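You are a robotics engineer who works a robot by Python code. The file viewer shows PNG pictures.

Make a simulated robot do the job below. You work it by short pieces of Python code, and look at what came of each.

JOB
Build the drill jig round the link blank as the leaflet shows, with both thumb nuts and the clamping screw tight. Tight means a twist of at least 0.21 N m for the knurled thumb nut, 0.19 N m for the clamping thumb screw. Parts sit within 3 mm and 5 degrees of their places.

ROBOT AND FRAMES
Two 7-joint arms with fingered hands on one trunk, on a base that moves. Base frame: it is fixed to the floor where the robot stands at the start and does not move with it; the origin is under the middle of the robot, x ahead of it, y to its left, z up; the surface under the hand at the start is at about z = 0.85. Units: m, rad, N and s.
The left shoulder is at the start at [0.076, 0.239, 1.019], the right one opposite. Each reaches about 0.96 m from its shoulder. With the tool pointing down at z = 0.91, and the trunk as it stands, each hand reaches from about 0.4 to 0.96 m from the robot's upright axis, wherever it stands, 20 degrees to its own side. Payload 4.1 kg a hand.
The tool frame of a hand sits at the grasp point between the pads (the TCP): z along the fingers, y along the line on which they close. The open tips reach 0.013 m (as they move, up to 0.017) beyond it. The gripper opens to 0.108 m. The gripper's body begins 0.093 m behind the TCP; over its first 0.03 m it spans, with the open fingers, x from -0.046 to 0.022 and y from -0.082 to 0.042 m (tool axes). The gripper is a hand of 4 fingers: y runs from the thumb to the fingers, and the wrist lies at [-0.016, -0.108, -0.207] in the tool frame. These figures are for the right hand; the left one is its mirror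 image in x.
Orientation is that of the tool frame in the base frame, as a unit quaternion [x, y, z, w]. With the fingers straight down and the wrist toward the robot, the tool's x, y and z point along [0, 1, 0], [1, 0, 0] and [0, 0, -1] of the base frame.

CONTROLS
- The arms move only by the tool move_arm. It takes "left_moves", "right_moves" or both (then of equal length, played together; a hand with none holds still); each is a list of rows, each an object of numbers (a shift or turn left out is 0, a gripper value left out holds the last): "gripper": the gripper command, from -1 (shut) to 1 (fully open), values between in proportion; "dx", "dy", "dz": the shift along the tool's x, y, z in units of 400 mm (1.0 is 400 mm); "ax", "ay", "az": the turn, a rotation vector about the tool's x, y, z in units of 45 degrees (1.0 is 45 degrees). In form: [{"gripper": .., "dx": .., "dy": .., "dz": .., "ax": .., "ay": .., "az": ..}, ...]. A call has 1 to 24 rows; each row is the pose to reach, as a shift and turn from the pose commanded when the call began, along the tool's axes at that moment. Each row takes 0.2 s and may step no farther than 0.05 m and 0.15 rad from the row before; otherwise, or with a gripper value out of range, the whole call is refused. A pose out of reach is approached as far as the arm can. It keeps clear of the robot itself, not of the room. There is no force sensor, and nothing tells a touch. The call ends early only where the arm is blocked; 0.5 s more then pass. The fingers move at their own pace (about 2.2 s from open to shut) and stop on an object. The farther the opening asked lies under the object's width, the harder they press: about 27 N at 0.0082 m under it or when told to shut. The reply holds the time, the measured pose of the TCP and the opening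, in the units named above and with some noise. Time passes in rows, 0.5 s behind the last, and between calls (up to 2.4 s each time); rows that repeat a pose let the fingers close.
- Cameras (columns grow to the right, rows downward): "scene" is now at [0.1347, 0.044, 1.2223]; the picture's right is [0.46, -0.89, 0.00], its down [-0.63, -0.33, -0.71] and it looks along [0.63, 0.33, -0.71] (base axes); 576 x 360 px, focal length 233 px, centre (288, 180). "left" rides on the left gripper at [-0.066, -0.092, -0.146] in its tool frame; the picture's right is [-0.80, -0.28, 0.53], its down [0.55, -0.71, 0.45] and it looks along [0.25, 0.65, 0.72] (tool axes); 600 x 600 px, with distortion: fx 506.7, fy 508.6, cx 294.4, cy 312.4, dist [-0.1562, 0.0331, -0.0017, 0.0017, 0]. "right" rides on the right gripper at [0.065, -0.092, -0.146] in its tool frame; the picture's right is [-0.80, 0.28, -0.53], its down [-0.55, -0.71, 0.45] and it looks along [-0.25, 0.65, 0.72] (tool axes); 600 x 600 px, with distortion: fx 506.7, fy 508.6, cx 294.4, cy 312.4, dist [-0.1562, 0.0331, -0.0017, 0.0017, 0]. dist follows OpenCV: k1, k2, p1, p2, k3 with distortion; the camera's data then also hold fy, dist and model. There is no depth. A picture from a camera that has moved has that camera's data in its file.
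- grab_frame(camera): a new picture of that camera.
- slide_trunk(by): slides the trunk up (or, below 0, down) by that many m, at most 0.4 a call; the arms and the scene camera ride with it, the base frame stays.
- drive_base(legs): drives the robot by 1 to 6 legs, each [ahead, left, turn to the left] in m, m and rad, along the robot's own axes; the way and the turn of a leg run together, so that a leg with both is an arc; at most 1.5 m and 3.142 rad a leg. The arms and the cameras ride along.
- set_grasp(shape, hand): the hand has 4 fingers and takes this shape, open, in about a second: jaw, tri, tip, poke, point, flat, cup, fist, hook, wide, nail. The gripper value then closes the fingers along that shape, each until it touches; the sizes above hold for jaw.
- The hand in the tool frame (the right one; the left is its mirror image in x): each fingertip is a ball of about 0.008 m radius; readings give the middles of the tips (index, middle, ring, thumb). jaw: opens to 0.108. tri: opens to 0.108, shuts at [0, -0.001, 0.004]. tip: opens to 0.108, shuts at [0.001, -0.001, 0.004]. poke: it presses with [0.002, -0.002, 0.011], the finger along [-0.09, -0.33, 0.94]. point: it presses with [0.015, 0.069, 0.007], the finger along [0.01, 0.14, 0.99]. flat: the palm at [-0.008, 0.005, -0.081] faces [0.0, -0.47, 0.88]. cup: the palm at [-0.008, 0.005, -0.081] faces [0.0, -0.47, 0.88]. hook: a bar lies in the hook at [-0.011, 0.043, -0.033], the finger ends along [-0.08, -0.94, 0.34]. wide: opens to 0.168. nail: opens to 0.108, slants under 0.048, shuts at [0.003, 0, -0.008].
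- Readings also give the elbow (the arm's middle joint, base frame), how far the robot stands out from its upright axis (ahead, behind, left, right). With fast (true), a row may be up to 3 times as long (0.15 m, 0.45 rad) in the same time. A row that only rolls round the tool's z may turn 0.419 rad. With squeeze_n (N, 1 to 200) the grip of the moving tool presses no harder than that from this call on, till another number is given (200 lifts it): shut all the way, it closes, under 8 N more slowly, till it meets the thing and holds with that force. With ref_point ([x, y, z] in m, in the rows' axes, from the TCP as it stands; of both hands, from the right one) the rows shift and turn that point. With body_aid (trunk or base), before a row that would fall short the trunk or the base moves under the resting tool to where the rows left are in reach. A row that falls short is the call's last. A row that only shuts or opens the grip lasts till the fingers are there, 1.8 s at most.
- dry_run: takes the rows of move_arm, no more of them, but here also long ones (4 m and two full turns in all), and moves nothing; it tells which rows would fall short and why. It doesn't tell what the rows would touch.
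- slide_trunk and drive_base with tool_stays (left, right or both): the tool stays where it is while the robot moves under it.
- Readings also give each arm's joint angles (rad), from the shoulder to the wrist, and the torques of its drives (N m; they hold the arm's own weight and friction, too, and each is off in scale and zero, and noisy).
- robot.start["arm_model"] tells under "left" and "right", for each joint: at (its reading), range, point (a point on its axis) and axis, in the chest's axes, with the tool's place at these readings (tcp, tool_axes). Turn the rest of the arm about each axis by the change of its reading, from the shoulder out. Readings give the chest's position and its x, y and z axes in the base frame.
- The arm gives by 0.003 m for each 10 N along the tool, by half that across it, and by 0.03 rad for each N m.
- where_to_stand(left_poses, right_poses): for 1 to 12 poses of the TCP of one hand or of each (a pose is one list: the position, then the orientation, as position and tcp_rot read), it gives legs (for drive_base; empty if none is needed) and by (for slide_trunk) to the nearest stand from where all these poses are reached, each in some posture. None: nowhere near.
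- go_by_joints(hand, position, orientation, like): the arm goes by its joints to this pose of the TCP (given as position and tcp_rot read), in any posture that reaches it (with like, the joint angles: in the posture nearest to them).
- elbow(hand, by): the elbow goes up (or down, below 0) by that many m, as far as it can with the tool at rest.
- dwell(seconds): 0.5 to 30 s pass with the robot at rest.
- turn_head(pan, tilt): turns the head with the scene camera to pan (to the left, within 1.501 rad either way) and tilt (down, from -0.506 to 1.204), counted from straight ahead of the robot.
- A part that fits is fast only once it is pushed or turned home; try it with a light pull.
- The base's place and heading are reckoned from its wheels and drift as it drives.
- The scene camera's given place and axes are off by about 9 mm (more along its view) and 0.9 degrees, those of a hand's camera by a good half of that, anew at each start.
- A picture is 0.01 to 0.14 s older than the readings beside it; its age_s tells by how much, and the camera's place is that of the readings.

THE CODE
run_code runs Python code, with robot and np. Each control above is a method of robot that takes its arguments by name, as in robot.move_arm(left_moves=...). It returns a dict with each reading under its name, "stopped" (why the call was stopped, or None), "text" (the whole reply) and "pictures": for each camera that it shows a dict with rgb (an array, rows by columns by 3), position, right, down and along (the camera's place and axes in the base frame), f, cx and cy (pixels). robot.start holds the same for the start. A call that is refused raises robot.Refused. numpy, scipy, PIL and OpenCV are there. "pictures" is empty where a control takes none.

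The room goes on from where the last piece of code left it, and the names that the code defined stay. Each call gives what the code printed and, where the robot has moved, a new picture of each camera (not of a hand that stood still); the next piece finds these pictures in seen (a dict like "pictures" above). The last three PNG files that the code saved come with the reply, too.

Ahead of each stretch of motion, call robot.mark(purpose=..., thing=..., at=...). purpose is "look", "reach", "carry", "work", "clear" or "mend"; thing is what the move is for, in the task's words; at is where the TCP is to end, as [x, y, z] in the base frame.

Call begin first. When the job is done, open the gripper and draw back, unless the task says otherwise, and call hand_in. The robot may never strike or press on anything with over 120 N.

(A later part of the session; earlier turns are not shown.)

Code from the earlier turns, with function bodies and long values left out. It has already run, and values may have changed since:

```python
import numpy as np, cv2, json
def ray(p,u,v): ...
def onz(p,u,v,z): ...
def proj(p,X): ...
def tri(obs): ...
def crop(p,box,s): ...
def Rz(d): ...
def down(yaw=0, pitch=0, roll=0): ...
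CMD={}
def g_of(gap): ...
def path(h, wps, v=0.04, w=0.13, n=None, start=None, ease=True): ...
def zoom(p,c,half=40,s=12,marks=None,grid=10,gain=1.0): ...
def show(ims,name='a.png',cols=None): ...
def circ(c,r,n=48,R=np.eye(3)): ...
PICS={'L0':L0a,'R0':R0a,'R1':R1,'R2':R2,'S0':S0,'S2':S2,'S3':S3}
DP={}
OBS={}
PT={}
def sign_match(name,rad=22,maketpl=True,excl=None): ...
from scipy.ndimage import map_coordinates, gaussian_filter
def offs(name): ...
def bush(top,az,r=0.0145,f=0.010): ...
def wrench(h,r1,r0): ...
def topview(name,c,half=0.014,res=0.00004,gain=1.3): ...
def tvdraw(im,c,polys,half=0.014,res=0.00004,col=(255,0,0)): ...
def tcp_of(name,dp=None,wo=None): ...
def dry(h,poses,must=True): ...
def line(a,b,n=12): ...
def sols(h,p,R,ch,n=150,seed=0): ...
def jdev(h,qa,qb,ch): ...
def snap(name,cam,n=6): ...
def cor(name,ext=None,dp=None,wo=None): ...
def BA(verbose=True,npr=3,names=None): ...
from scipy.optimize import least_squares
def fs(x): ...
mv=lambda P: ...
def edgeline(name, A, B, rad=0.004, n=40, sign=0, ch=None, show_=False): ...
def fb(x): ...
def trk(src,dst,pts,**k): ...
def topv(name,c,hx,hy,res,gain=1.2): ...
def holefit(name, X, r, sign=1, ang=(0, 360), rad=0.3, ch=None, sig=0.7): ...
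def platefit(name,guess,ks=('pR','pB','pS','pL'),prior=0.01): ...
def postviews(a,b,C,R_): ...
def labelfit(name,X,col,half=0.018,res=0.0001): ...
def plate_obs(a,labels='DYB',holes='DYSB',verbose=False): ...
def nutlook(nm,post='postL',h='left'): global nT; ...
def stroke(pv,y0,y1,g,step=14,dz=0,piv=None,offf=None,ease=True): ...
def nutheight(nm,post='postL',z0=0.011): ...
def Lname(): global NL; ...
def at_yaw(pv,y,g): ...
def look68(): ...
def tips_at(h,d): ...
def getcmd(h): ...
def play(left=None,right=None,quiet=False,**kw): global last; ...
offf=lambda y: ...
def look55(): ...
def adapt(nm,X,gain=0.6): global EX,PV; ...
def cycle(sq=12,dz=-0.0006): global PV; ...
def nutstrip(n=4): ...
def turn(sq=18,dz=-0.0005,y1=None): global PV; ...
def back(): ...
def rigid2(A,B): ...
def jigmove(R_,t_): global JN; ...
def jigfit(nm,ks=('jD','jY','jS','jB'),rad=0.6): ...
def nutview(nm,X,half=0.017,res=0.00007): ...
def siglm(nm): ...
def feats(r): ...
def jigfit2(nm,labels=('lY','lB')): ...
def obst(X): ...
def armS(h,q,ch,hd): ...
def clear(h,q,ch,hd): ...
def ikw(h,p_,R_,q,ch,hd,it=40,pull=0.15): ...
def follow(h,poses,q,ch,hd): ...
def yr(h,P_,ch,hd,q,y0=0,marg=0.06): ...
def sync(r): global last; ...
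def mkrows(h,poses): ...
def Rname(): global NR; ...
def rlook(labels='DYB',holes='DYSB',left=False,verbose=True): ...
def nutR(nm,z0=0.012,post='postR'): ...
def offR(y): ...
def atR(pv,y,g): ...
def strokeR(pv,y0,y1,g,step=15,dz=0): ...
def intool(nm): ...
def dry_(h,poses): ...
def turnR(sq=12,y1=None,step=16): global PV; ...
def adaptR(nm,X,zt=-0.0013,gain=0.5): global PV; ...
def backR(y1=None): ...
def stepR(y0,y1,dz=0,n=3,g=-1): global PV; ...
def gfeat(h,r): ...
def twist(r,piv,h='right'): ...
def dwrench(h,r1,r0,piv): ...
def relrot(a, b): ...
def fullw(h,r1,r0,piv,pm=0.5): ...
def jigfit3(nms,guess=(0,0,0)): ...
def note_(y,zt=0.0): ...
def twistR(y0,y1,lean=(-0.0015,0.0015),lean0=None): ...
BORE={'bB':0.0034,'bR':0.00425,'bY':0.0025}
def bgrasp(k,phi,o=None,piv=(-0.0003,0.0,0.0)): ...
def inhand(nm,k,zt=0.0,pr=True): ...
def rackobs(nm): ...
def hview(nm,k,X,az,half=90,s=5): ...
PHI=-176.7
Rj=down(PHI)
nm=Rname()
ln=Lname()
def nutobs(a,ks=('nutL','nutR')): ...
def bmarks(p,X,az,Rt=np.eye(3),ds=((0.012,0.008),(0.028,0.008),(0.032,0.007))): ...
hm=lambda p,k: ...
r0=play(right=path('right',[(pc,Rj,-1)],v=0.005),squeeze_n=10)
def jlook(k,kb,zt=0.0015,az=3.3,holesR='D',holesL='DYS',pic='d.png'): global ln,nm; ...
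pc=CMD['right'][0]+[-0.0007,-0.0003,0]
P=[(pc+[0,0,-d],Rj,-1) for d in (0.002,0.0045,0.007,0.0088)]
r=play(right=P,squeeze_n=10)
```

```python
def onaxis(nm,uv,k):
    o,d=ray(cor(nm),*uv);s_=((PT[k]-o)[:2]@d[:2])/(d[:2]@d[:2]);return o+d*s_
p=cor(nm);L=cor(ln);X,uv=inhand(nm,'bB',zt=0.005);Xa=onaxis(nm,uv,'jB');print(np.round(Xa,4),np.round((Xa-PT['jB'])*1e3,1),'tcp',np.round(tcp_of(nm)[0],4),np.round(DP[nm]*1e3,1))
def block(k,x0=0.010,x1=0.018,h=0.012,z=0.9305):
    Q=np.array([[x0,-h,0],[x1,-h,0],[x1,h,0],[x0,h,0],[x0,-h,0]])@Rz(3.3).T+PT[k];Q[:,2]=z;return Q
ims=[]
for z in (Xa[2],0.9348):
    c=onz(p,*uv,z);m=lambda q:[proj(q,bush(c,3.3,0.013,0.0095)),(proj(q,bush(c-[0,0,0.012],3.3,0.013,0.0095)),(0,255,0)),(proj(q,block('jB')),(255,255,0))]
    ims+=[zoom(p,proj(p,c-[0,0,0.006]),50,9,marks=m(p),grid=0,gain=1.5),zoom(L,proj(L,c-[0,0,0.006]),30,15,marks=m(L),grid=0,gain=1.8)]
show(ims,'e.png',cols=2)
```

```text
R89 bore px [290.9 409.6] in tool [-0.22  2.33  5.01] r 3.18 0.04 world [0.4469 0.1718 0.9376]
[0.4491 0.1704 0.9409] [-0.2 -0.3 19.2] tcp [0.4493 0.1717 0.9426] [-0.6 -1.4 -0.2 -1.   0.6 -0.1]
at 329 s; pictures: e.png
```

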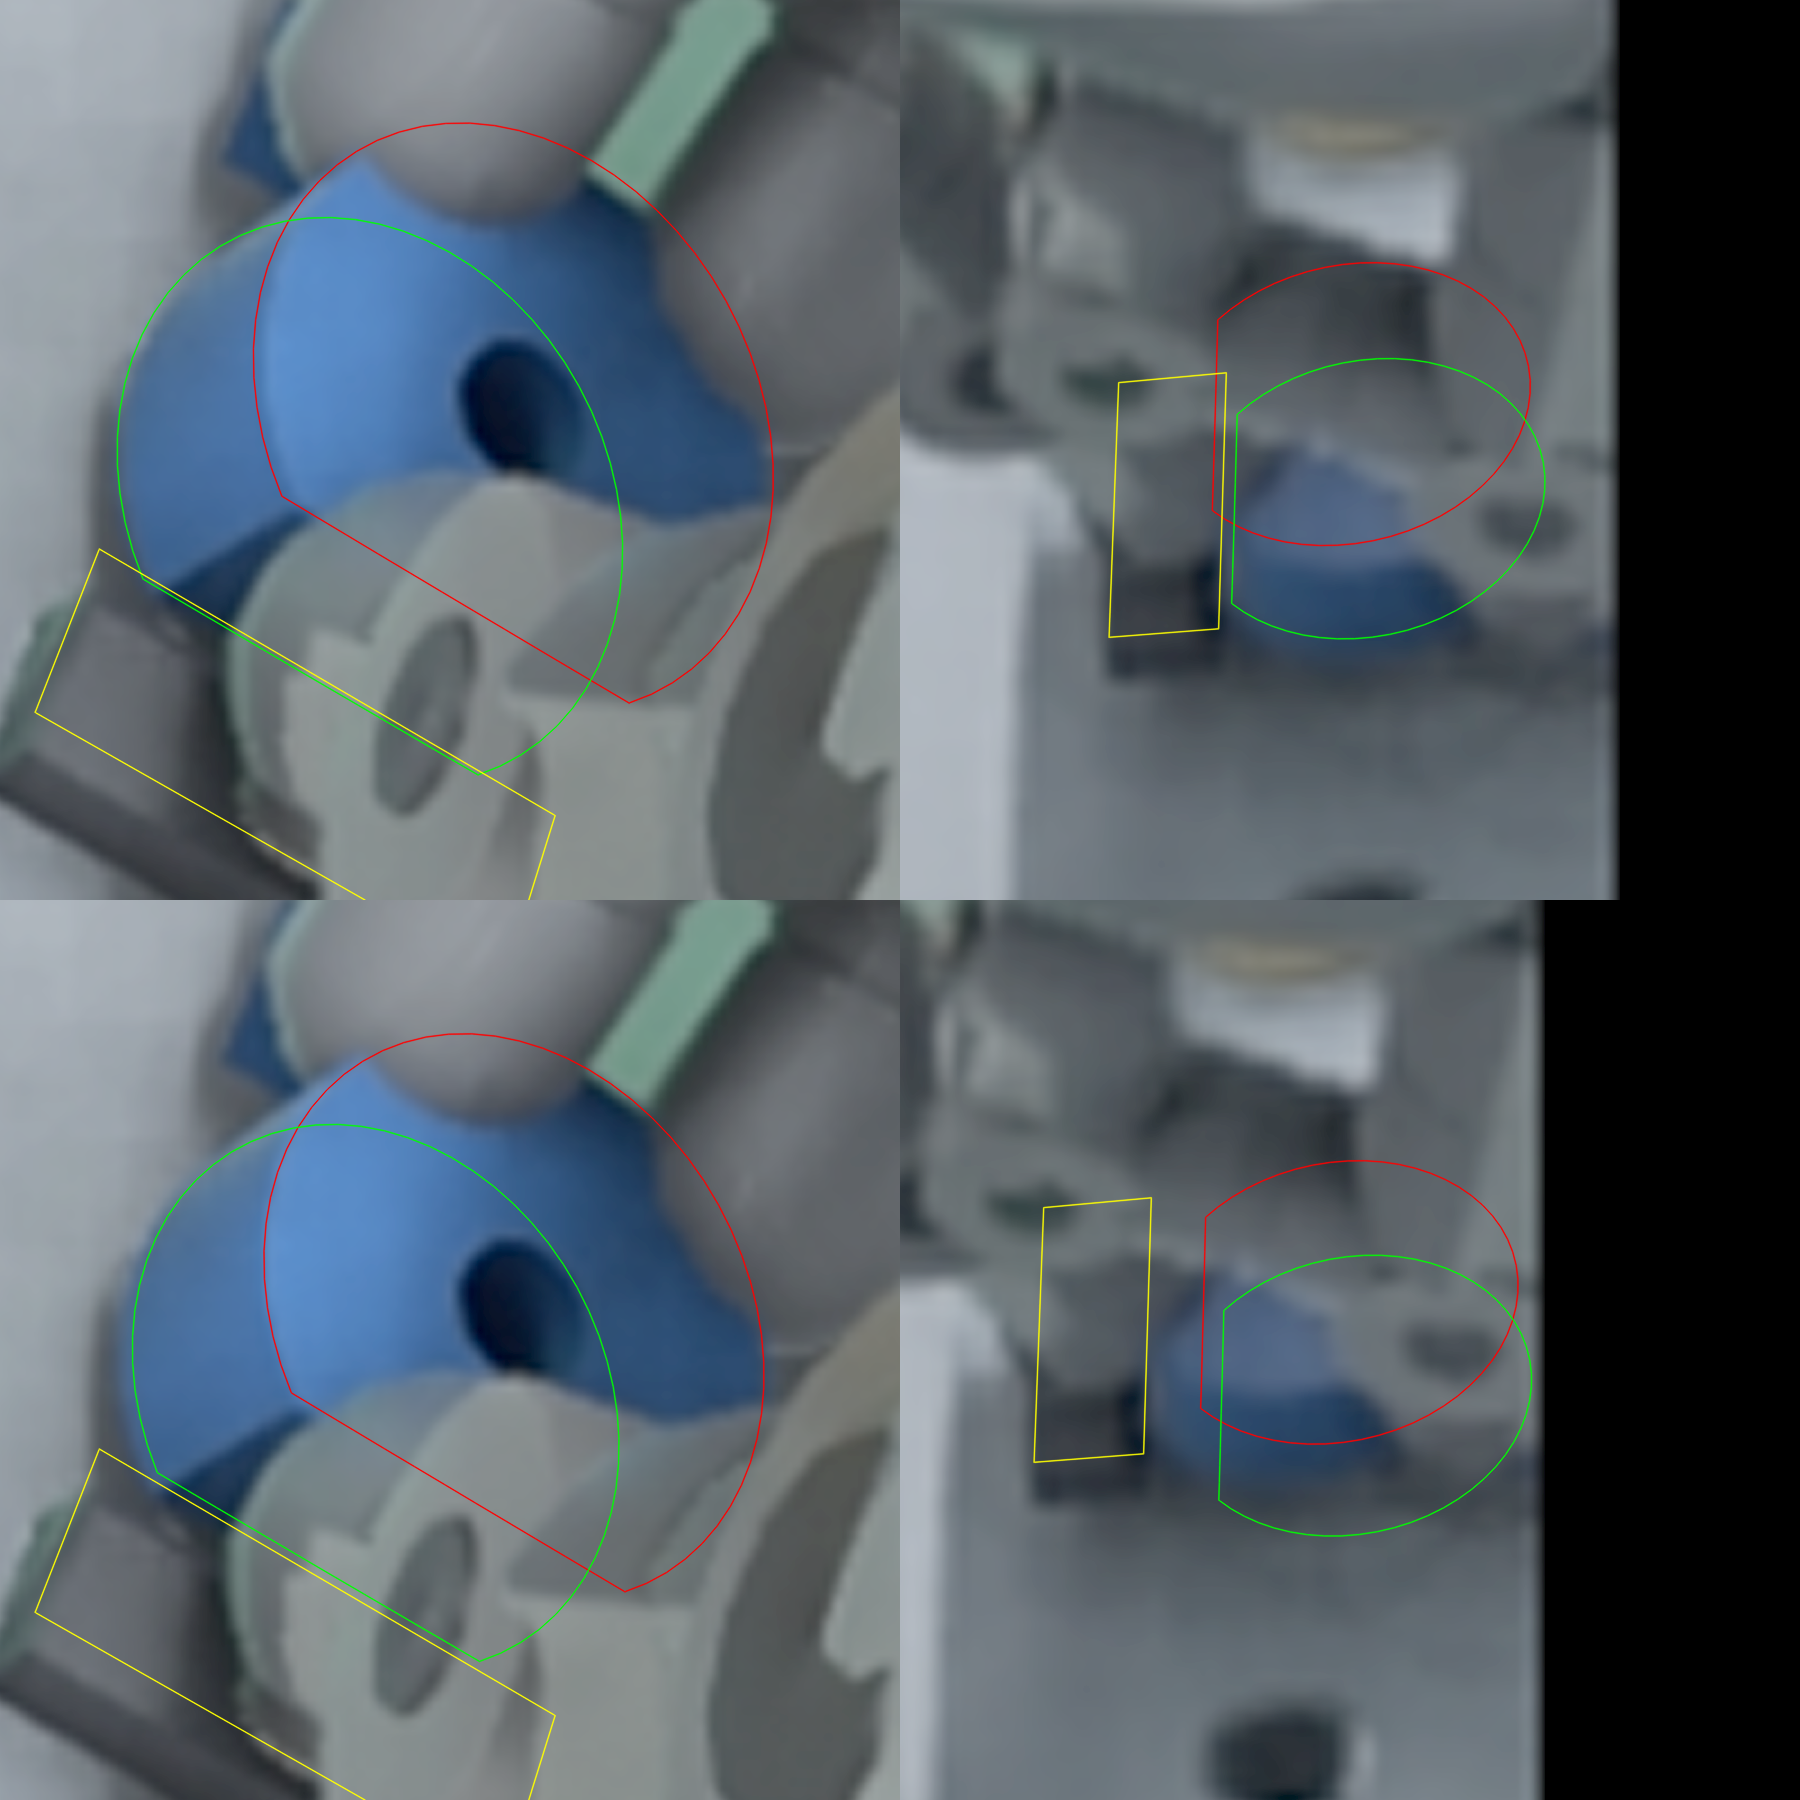

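```python
for a in ['L46','L47','L48','L49','L50']:
    o={b:np.round(v[:2],1) for (aa,b),v in OBS.items() if aa==a}
    hs={k:np.round(holefit(a,PT[k],0.008,rad=0.4)[3],1) for k in ('jD','jY')}
    print(a,{k:o[k].tolist() for k in list(o)[:3]},{k:v.tolist() for k,v in hs.items()},np.round(DP[a]*1e3,1))
for a in ['R86','R87','R88','R89']:
    print(a,np.round(DP[a]*1e3,1),np.round(tcp_of(a)[0],4),np.round(tcp_of(a,dp=np.zeros(6))[0],4),np.round(PICS[a]['cmd'][0],4))
show([crop(PICS[a],(510,150,600,330),5) for a in ('L48','L49','L50')],'e.png')
print(proj(cor('L50'),PT['jB']))
```

```text
L46 {'sgA1': [413.7, 147.7], 'sgA2': [437.8, 163.3], 'sgA3': [456.1, 175.5]} {'jD': [580.7, 297.9], 'jY': [581.8, 271.9]} [-0.8  0.4 -0.4  0.9  0.3 -0.3]
L47 {'sgA1': [413.7, 147.6], 'sgA2': [437.8, 163.3], 'sgA3': [456.1, 175.4]} {'jD': [580.8, 297.9], 'jY': [581.9, 271.7]} [-0.9 -0.5  0.1 -0.2  0.3 -0.1]
L48 {'sgA2': [437.7, 163.4], 'sgA3': [456.0, 175.6], 'sgMED': [424.3, 260.8]} {'jD': [580.7, 298.0], 'jY': [581.8, 271.9]} [-0.9 -0.4  0.  -0.1  0.3 -0.1]
L49 {'sgA3': [456.1, 175.5], 'sgtop0': [381.5, 171.9], 'sgMED': [424.4, 260.8]} {'jD': [580.8, 297.9], 'jY': [581.8, 271.9]} [-0.9 -0.3 -0.  -0.2  0.3 -0.2]
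L50 {'sgA3': [456.0, 175.5], 'sgtop0': [381.4, 171.8], 'sgMED': [424.3, 260.7]} {'jD': [580.7, 297.9], 'jY': [581.7, 271.9]} [-0.9 -0.4 -0.1 -0.1  0.3 -0.1]
R86 [-1.1  0.9  0.5  0.6  0.5 -0.1] [0.4493 0.1701 0.9705] [0.449  0.1692 0.9703] [0.4521 0.1709 0.9731]
R87 [-0.5  0.1 -0.1 -0.2  0.1 -0.4] [0.449  0.1696 0.9592] [0.4486 0.1697 0.959 ] [0.4522 0.1714 0.9611]
R88 [ 0.7  0.3 -0.3  0.4 -0.3  0.4] [0.4502 0.1711 0.9513] [0.451  0.1709 0.9511] [0.4528 0.1725 0.9536]
R89 [-0.6 -1.4 -0.2 -1.   0.6 -0.1] [0.4493 0.1717 0.9426] [0.4483 0.1723 0.9435] [0.4521 0.1722 0.9448]
[583.4537 218.0394]
at 329 s; pictures: e.png
```

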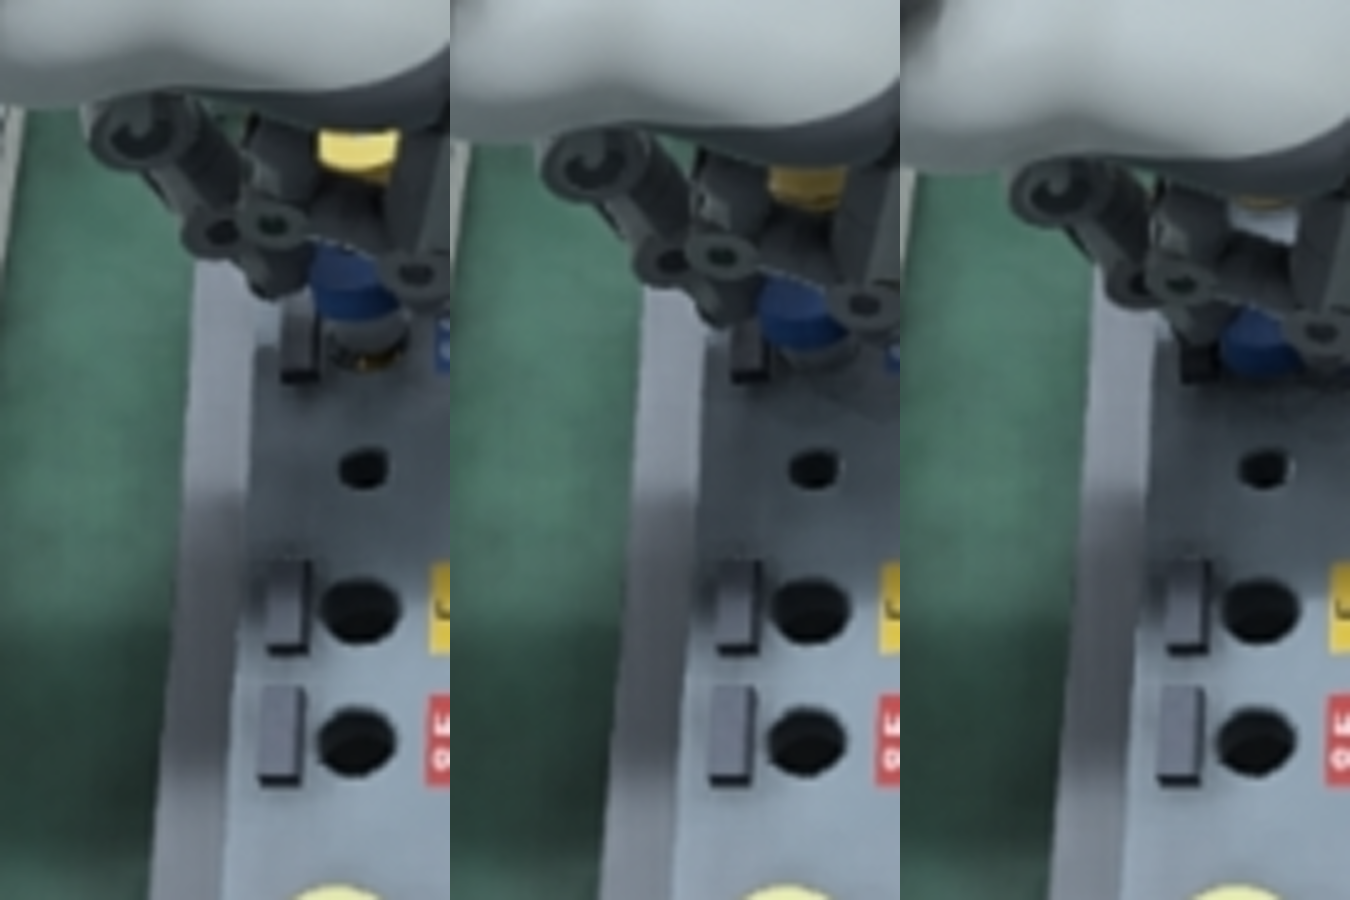

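```python
ims=[]
for a,h,s in (('R79',45,10),('R86',45,10),('R87',45,10),('L46',22,20)):
    q=cor(a);ims.append(zoom(q,proj(q,PT['jB']+[0.014,0,0.006]),h,s,marks=[(proj(q,block('jB')),(255,255,0))],grid=10,gain=1.6))
show(ims,'e.png',cols=2)
```

```text
at 329 s; pictures: e.png
```

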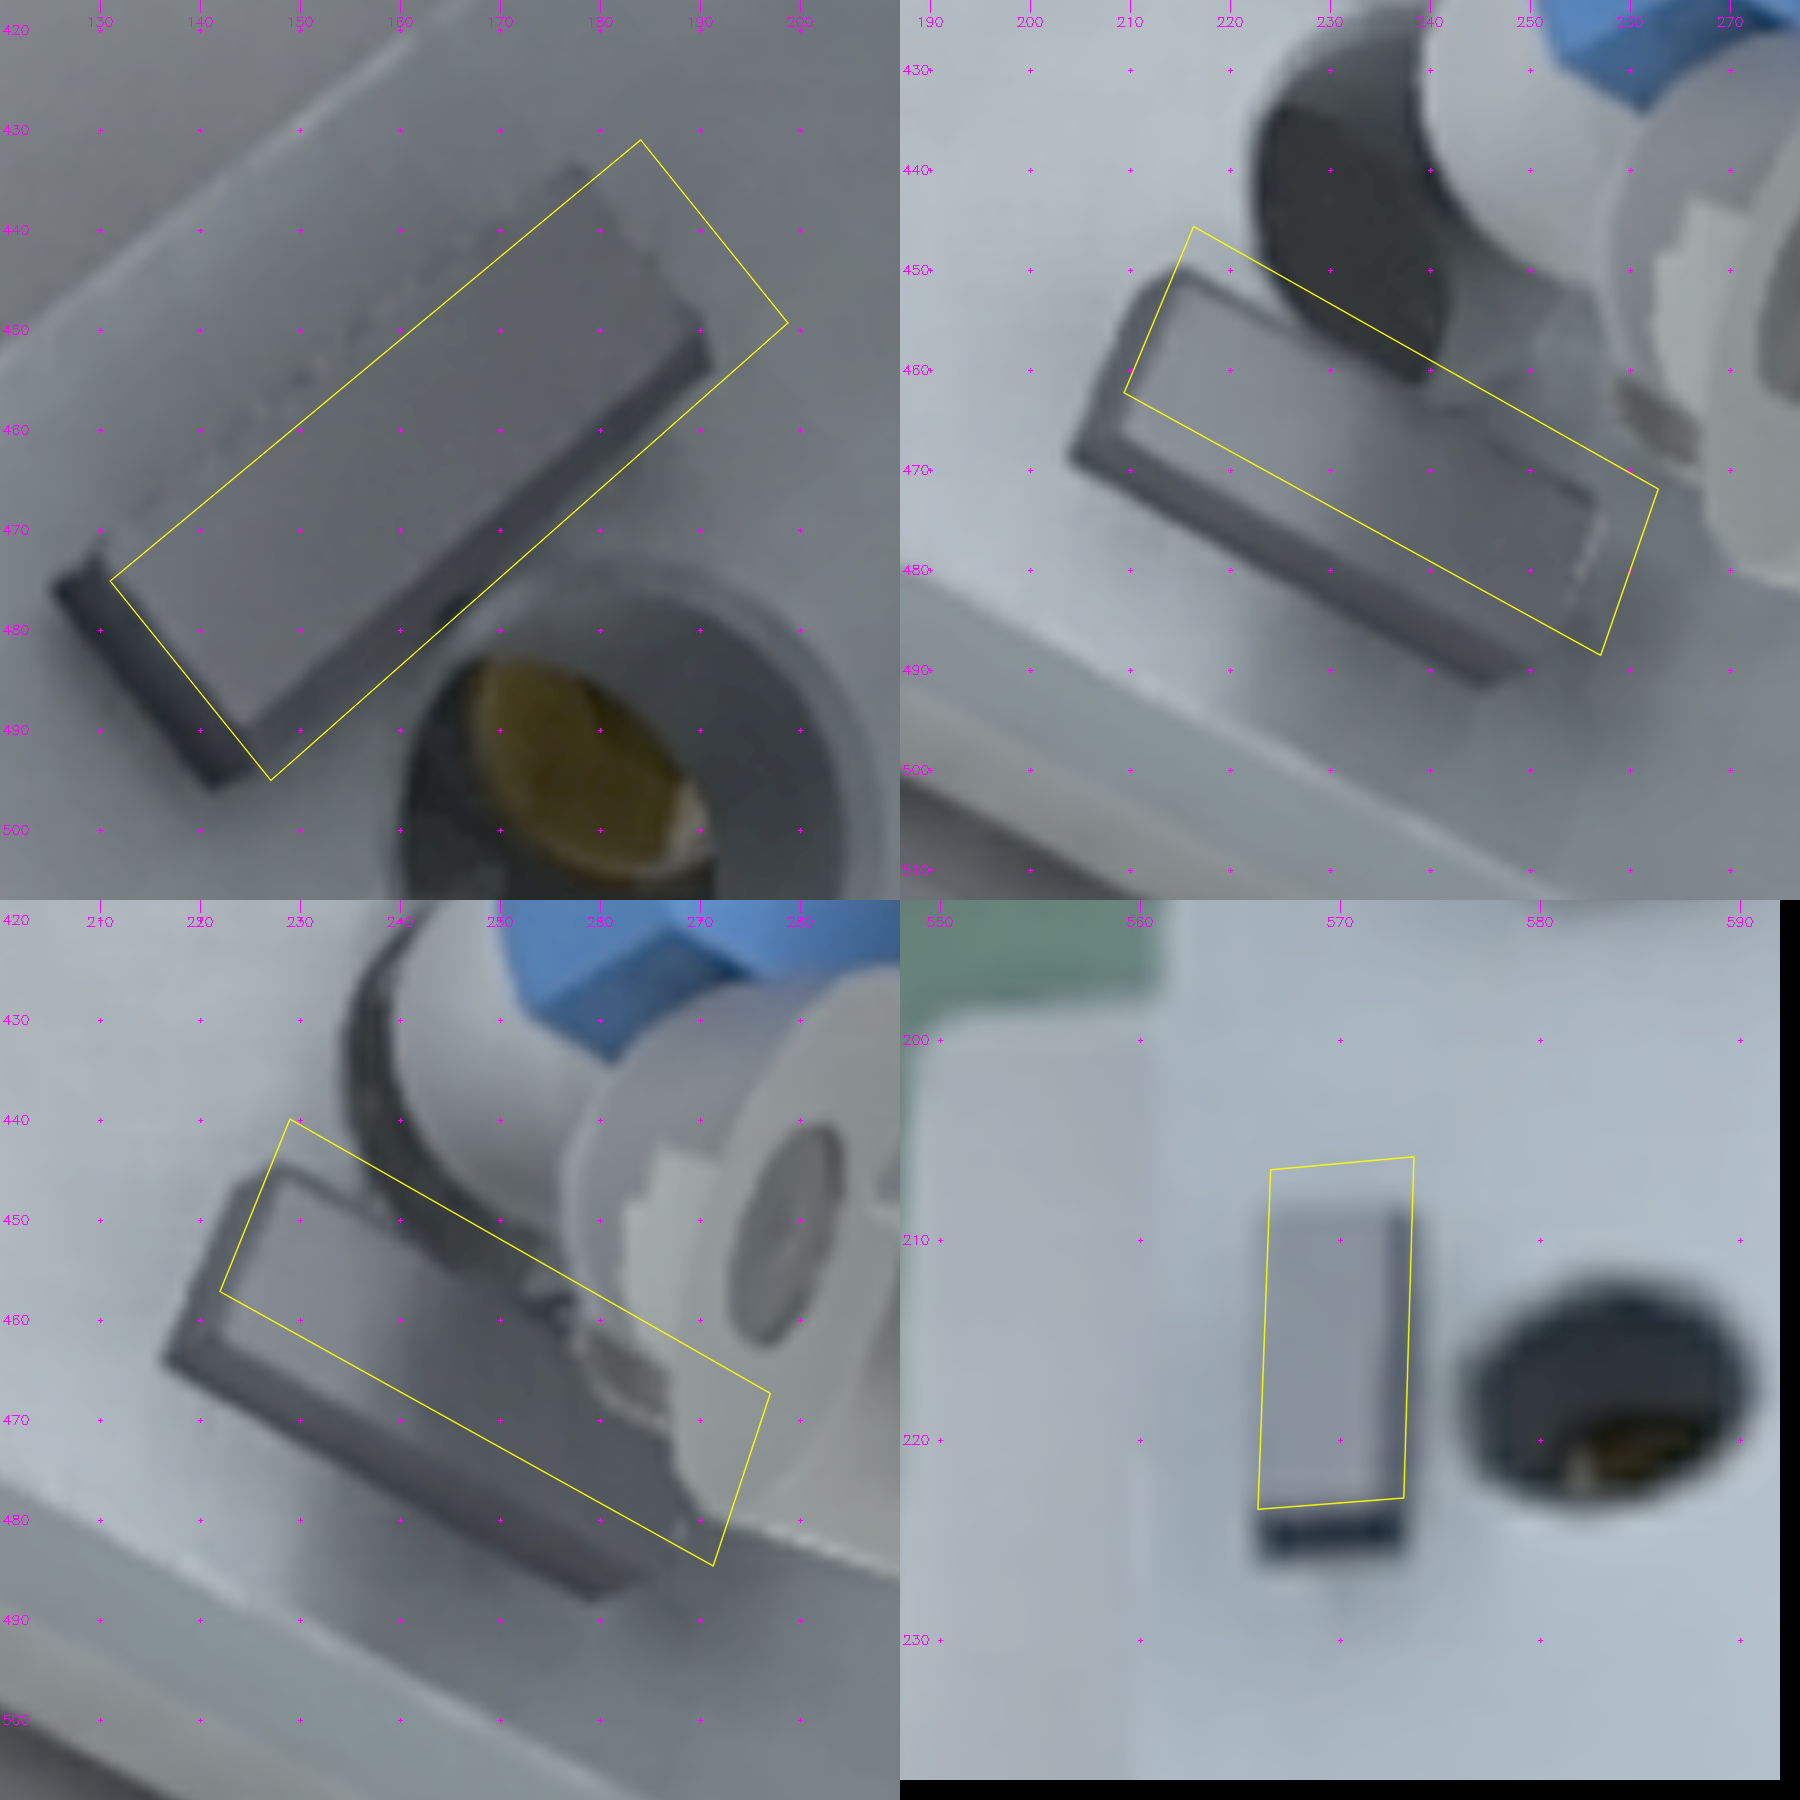

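```python
C={'rear,right(-y)':[('R79',177.5,433.5),('R86',209.2,466.2),('L46',566.3,208.5)],
'front,right':[('R79',189.8,449),('R86',214.8,452),('L46',572.3,208.3)],
'front,left':[('R79',144.2,489.6),('R86',256.3,473.8),('L46',571.8,223.4)],
'rear,left':[('R79',130.2,473),('R86',252,487.5),('L46',565.8,223.7)],
'bottom rear right':[('R86',204,468.7),('R87',216.2,464)],
'bottom rear left':[('R79',125.2,475.6),('R86',245.3,492),('L46',565.8,226)],
'bottom front left':[('R79',141.2,496),('L46',573.2,225.7)]}
for k,o in C.items():
    if k=='bottom rear right': X=onz(cor(o[0][0]),*o[0][1:],0.9228);e=None
    else: X,e=tri([(cor(a),u,v) for a,u,v in o])
    print(k,np.round((X-PT['jB'])[:2]@Rz(3.3)[:2,:2]*1e3,1),round(X[2],4),e)
```

```text
rear,right(-y) [ 18.6 -10.7] 0.9282 [array([0.4, 0.1]), array([ 0., -0.]), array([-0.1,  0.1])]
front,right [ 11.8 -10.7] 0.9279 [array([0.1, 0.3]), array([-0.1,  0.3]), array([ 0. , -0.1])]
front,left [11.6 10.6] 0.928 [array([0.4, 0.1]), array([0., 1.]), array([ 0.2, -0.1])]
rear,left [18.3 10.8] 0.9283 [array([1.2, 0.4]), array([0. , 1.2]), array([ 0.1, -0. ])]
bottom rear right [ 18.5 -10.8] 0.9228 None
bottom rear left [18.9 10.6] 0.9231 [array([ 0.7, -0.9]), array([0.3, 0.2]), array([0.1, 0.2])]
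bottom front left [10.6 11.7] 0.9245 [array([-0.2, -0.1]), array([ 0.1, -0. ])]
at 329 s; pictures: none, as the robot has not moved
```

```python
def corner(a,c,az0,side=-1,chn=(0.2,0.3,0.5),zs=(0.002,0.004,0.006,0.008,0.010),w=14):
    p=cor(a);g=gaussian_filter(p['rgb'].astype(float)@np.array(chn),0.6);th=np.linspace(-w,w,141)+az0+side*43.05;out=[]
    for z in zs:
        Q=c+np.stack([0.013*np.cos(np.radians(th)),0.013*np.sin(np.radians(th)),-z+0*th],1);uv=proj(p,Q)
        v=map_coordinates(g,[uv[:,1],uv[:,0]],order=3,mode='nearest',prefilter=False);out.append(th[np.abs(np.gradient(v)).argmax()]-side*43.05)
    return np.round(out,1)
print('R80',corner('R80',PT['bB'],33))
for a,zt in (('R85',0.0015),('R86',0.0015),('R87',0.0015),('R88',0.0015),('R89',0.0015),('R89',0.003),('R89',0.004)):
    X,uv=inhand(a,'bB',zt=zt,pr=False);print(a,zt,np.round(X,4),corner(a,X,37 if a=='R85' else 3.3))
X,uv=inhand('R89','bB',zt=0.003,pr=False)
for a in ('R80','R88','R89'):
    c=PT['bB'] if a=='R80' else inhand(a,'bB',zt=0.003 if a=='R89' else 0.0015,pr=False)[0];a0=33 if a=='R80' else 3.3
    Y,r_,e,uv=holefit(a,c-[0,0,0.012],0.013,sign=1,ang=(a0-95,a0-48),rad=0.15,ch=[1,0,-0.5]);print(a,np.round((Y-c)*1e3,1),round(r_*1e3,2))
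ims=[tvdraw(topview(a,c,0.018,0.00006,1.5),c,[bush(c,3.3,0.013,0.0095),circ(c,0.0034)],0.018,0.00006) for a,c in (('R88',inhand('R88','bB',0.0015,False)[0]),('R89',X))]
show(ims,'e.png')
```

```text
R80 [33.2 33.  32.8 42.8 38.4]
R85 0.0015 [ 0.458  -0.0315  0.8828] [49.  49.2 50.  51.  44.2]
R86 0.0015 [0.4488 0.1702 0.969 ] [3.3 3.5 3.3 3.7 3.3]
R87 0.0015 [0.4486 0.1697 0.9577] [ 3.3  3.5 16.7  3.5  3.3]
R88 0.0015 [0.4499 0.1712 0.9498] [15.7 15.7 16.7 17.3  2.3]
R89 0.0015 [0.4493 0.1704 0.9411] [11.9 13.9 16.9  6.7  6.9]
R89 0.003 [0.4483 0.171  0.9396] [11.7 13.5 16.7  6.5  6.7]
R89 0.004 [0.4476 0.1714 0.9386] [11.7 13.3 16.5  6.5  6.7]
R80 [ -0.    0.1 -12. ] 12.93
R88 [ -1.1   2.5 -12. ] 15.49
R89 [  0.5  -0.6 -12. ] 12.32
at 329 s; pictures: e.png
```

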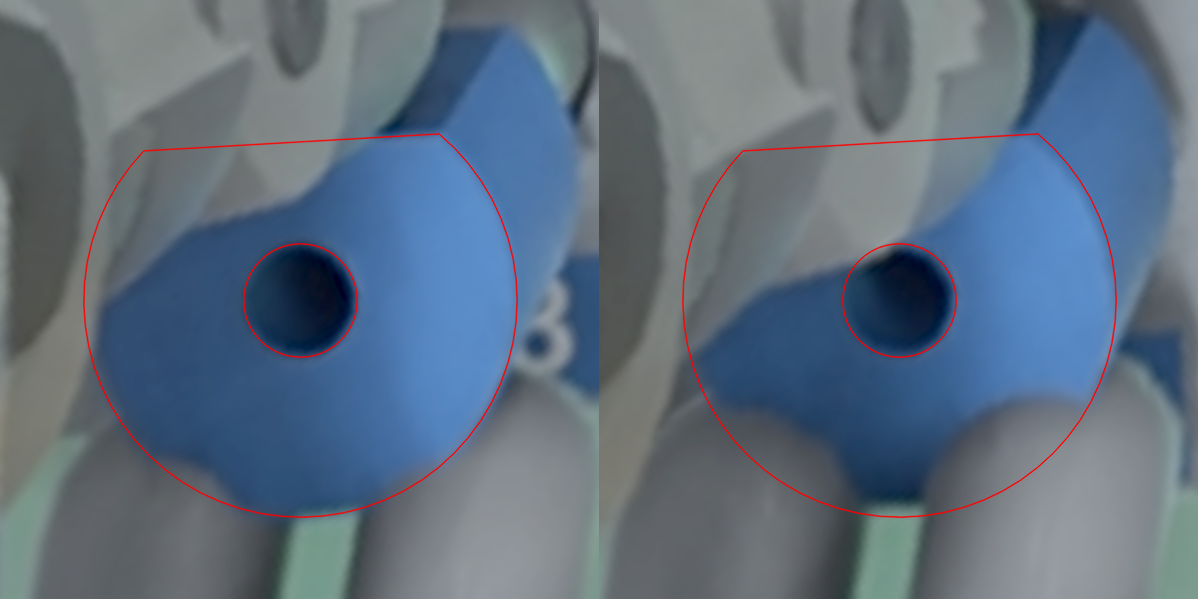

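```python
pc=CMD['right'][0]+[0,-0.0007,0];R2=down(PHI-2)
r=play(right=[(pc,R2,-1),(pc,R2,-1),(pc,R2,g_of(0.036))],squeeze_n=10);print(r['right_fingertips'])
def seatlook(k,kb,az=3.3,holesR='D',holesL='DYS',pic='d.png',z0=0.936):
    global nm,ln
    robot.grab_frame(camera='right');nm=Rname();snap(nm,'right');ln=Lname();snap(ln,'left')
    sign_match(ln,maketpl=False)
    for kk in ['sgA0','sgB1','sgB2','sgB3','sgH1','sgbot1']: OBS.pop((ln,kk),None)
    g1=plate_obs(ln,'',holesL);g2=plate_obs(nm,'',holesR);g3=nutobs(nm);BA(verbose=False)
    return seatfit(k,kb,az,pic,z0)
def seatfit(k,kb,az=3.3,pic='d.png',z0=0.936):
    c=np.r_[PT[k][:2],z0]
    X,r_,e,uv=holefit(nm,c,BORE[kb],rad=0.9);X,r_,e,uv=holefit(nm,X,BORE[kb]*0.95,rad=0.4);c=onaxis(nm,uv,k)
    print('top',np.round(c,4),'off',np.round((c-PT[k])*1e3,1),'r',round(r_*1e3,2),'tcp',np.round(tcp_of(nm)[0],4),'flat',corner(nm,c,az))
    p=cor(nm);L=cor(ln);m=lambda q:[proj(q,bush(c,az,0.013,0.0095)),(proj(q,bush(c-[0,0,0.012],az,0.013,0.0095)),(0,255,0)),(proj(q,block(k,0.0117,0.0185,0.0107,0.928)),(255,255,0))]
    show([zoom(p,proj(p,c-[0,0,0.006]),50,9,marks=m(p),grid=0,gain=1.5),zoom(L,proj(L,c-[0,0,0.006]),30,15,marks=m(L),grid=0,gain=1.6),zoom(p,proj(p,c-[0,0,0.006]),50,9,grid=0,gain=1.5),zoom(L,proj(L,c-[0,0,0.006]),30,15,grid=0,gain=1.6)],pic,cols=2)
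    return c
c=seatlook('jB','bB')
```

```text
right t 330.6 pos [0.4516 0.1709 0.9443] err mm [-0.5 -0.6 -0.5] rot err deg [-0.1  0.2  0.3] gap 0.0378 
   q [1.395, 0.295, -1.63, 1.229, -1.012, 1.456, 1.054] tau [25.54, 7.06, 13.67, -0.5, 0.96, -0.04, 0.24] stopped None
[[0.0089, 0.0261, 0.0047], [-0.009, 0.0257, 0.0049], [-0.0274, -0.0082, -0.0595], [-0.0021, -0.0259, 0.0027]]
   R90 nutL [-0.4  0.5  0. ] 4.25 0.04
   R90 nutR [ 0.2 -0.4  0. ] 4.3 0.02
top [0.4492 0.1706 0.9343] off [-0.1 -0.1 12.6] r 3.2 tcp [0.4496 0.1702 0.9417] flat [7.5 7.5 7.1 9.9 4.5]
at 331 s; pictures: scene, right, d.png
```

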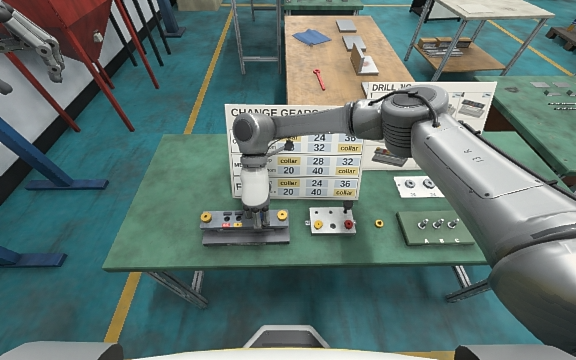

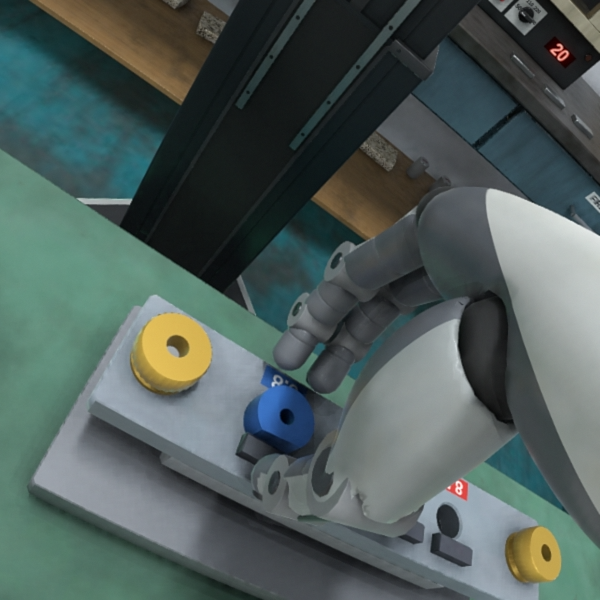

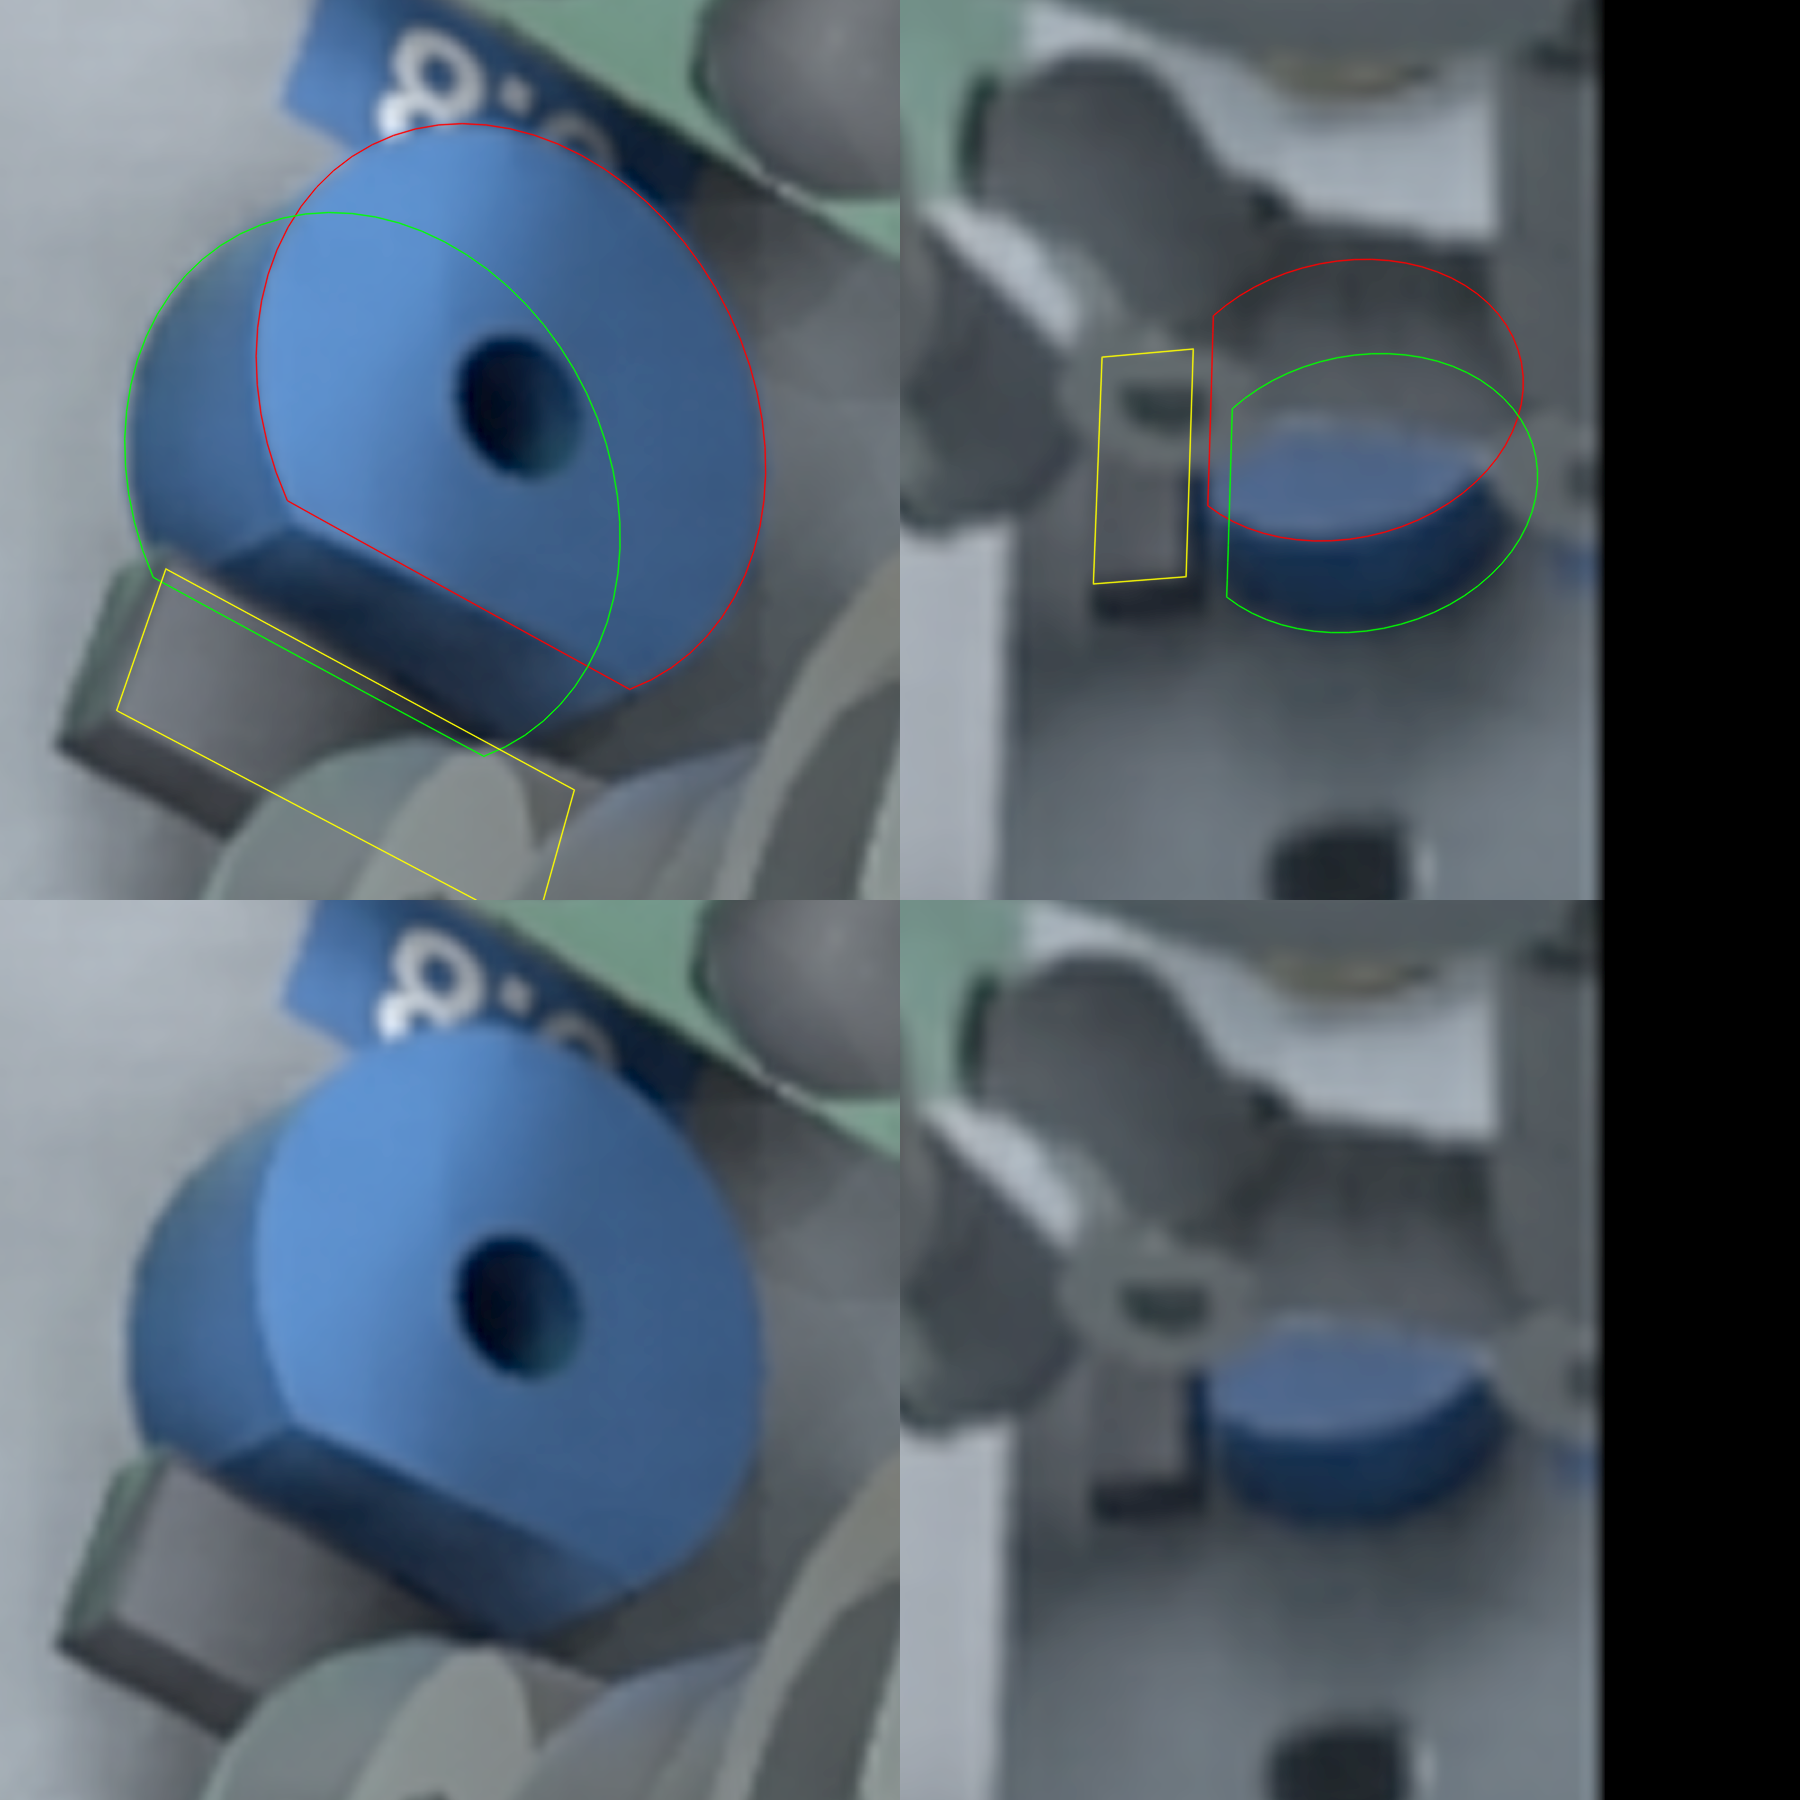

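```python
def edge_az(a,c,az,dist,half,z,chn=(0.2,0.3,0.5),w=0.0015,t0=None):
    p=cor(a);g=gaussian_filter(p['rgb'].astype(float)@np.array(chn),0.6);R_=Rz(az);ts=np.linspace(*(t0 or (-half,half)),25);ds=np.linspace(dist-w,dist+w,61);o=[]
    for t in ts:
        Q=np.stack([ds,t+0*ds,0*ds],1)@R_.T+np.r_[c[:2],z];uv=proj(p,Q);v=map_coordinates(g,[uv[:,1],uv[:,0]],order=3,mode='nearest',prefilter=False);o.append(ds[np.abs(np.gradient(v)).argmax()])
    o=np.array(o);s_=least_squares(lambda x:(x[0]+x[1]*ts-o)*1e3,[dist,0],loss='cauchy',f_scale=0.1,x_scale=[0.001,0.1])
    return round(az-np.degrees(np.arctan(s_.x[1])),2),round(s_.x[0]*1e3,2),round(float(np.median(np.abs(s_.fun))),3)
print('flat',edge_az(nm,c,5,0.0095,0.007,c[2]),'R80',edge_az('R80',PT['bB'],33,0.0095,0.007,PT['bB'][2],t0=(-0.007,0.003)))
d=PT['nutL']-PT['nutR'];print('jig by nuts',np.degrees(np.arctan2(d[1],d[0]))-90);d=PT['jD']-PT['jB'];print('by holes',np.degrees(np.arctan2(d[1],d[0]))-90)
print('plate front edge',edge_az(nm,PT['jB'],3.3,-0.0285,0.03,0.9228,chn=(1,-1.5,0.7),w=0.004,t0=(-0.032,-0.012)))
im=topv(nm,np.r_[c[:2],c[2]],0.022,0.022,0.00005,1.5);show([tvdraw(im,c,[bush(c,3.3,0.013,0.0095)],0.022,0.00005)],'e.png')
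```

```text
flat (np.float64(7.4), np.float64(9.6), 0.025) R80 (np.float64(32.45), np.float64(9.58), 0.014)
jig by nuts 3.2518302694896875
by holes 3.3288846008494914
plate front edge (np.float64(3.28), np.float64(-25.31), 0.02)
at 331 s; pictures: e.png
```

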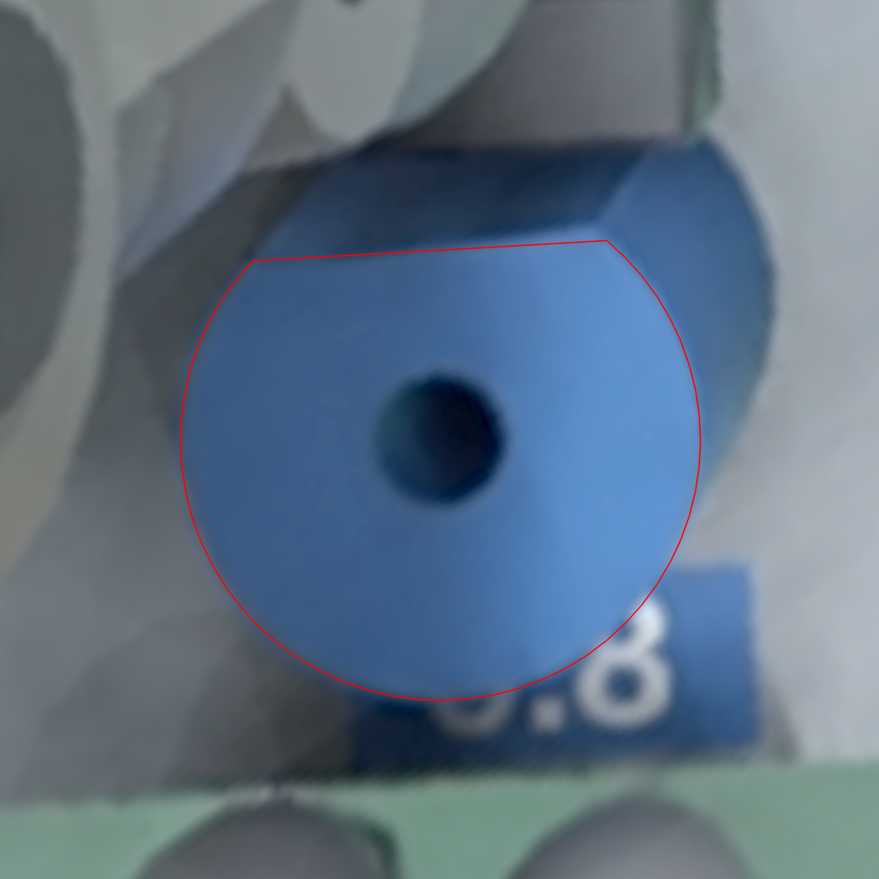

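```python
robot.mark(purpose='work',thing='blue bush: press home and square its flat to the stop block',at=[0.4493,0.1707,0.941])
pc=CMD['right'][0]+[0,0.0003,-0.0008];R2=down(PHI+2)
r0=play(right=[(pc,R2,g_of(0.028))],quiet=True)
r=play(right=[(pc,R2,-1),(pc,R2,-1),(pc,R2,-1)],squeeze_n=6);print(r0['right_fingertips'],r['right_fingertips'],wrench('right',r,r0))
c=seatlook('jB','bB');print(corner(nm,c,5,zs=(0.001,0.002,0.003,0.004,0.005,0.006),w=8))
```

```text
right t 332.9 pos [0.4516 0.1704 0.9451] err mm [-0.5 -1.4  1.1] rot err deg [-0.1  0.2 -0.3] gap 0.0114 
   q [1.405, 0.278, -1.635, 1.211, -1.018, 1.487, 1.005] tau [24.16, 7.98, 11.3, -1.23, 0.1, -0.61, 0.19] stopped None
[[0.0097, 0.0234, 0.0044], [-0.0093, 0.0229, 0.0042], [-0.0274, -0.0082, -0.0595], [-0.0002, -0.023, 0.0032]] [[0.0084, 0.0095, 0.0036], [-0.0089, 0.0139, 0.0053], [-0.0275, -0.0075, -0.0648], [-0.0002, -0.0088, 0.0008]] (array([-0.1356,  2.6002,  3.4705]), array([-0.6174,  0.3522,  0.3188]))
   R91 nutL [ 0.8 -0.6  0. ] 4.21 0.04
   R91 nutR [0.6 0.6 0. ] 4.28 0.03
top [0.4466 0.1655 0.9365] off [-2.7 -5.3 14.8] r 3.17 tcp [0.4489 0.171  0.9427] flat [-10.7  -8.9  -4.7   1.3   9.5]
[ 6.9  7.1  6.9  7.4 -3.  -3. ]
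at 333 s; pictures: scene, right, d.png
```

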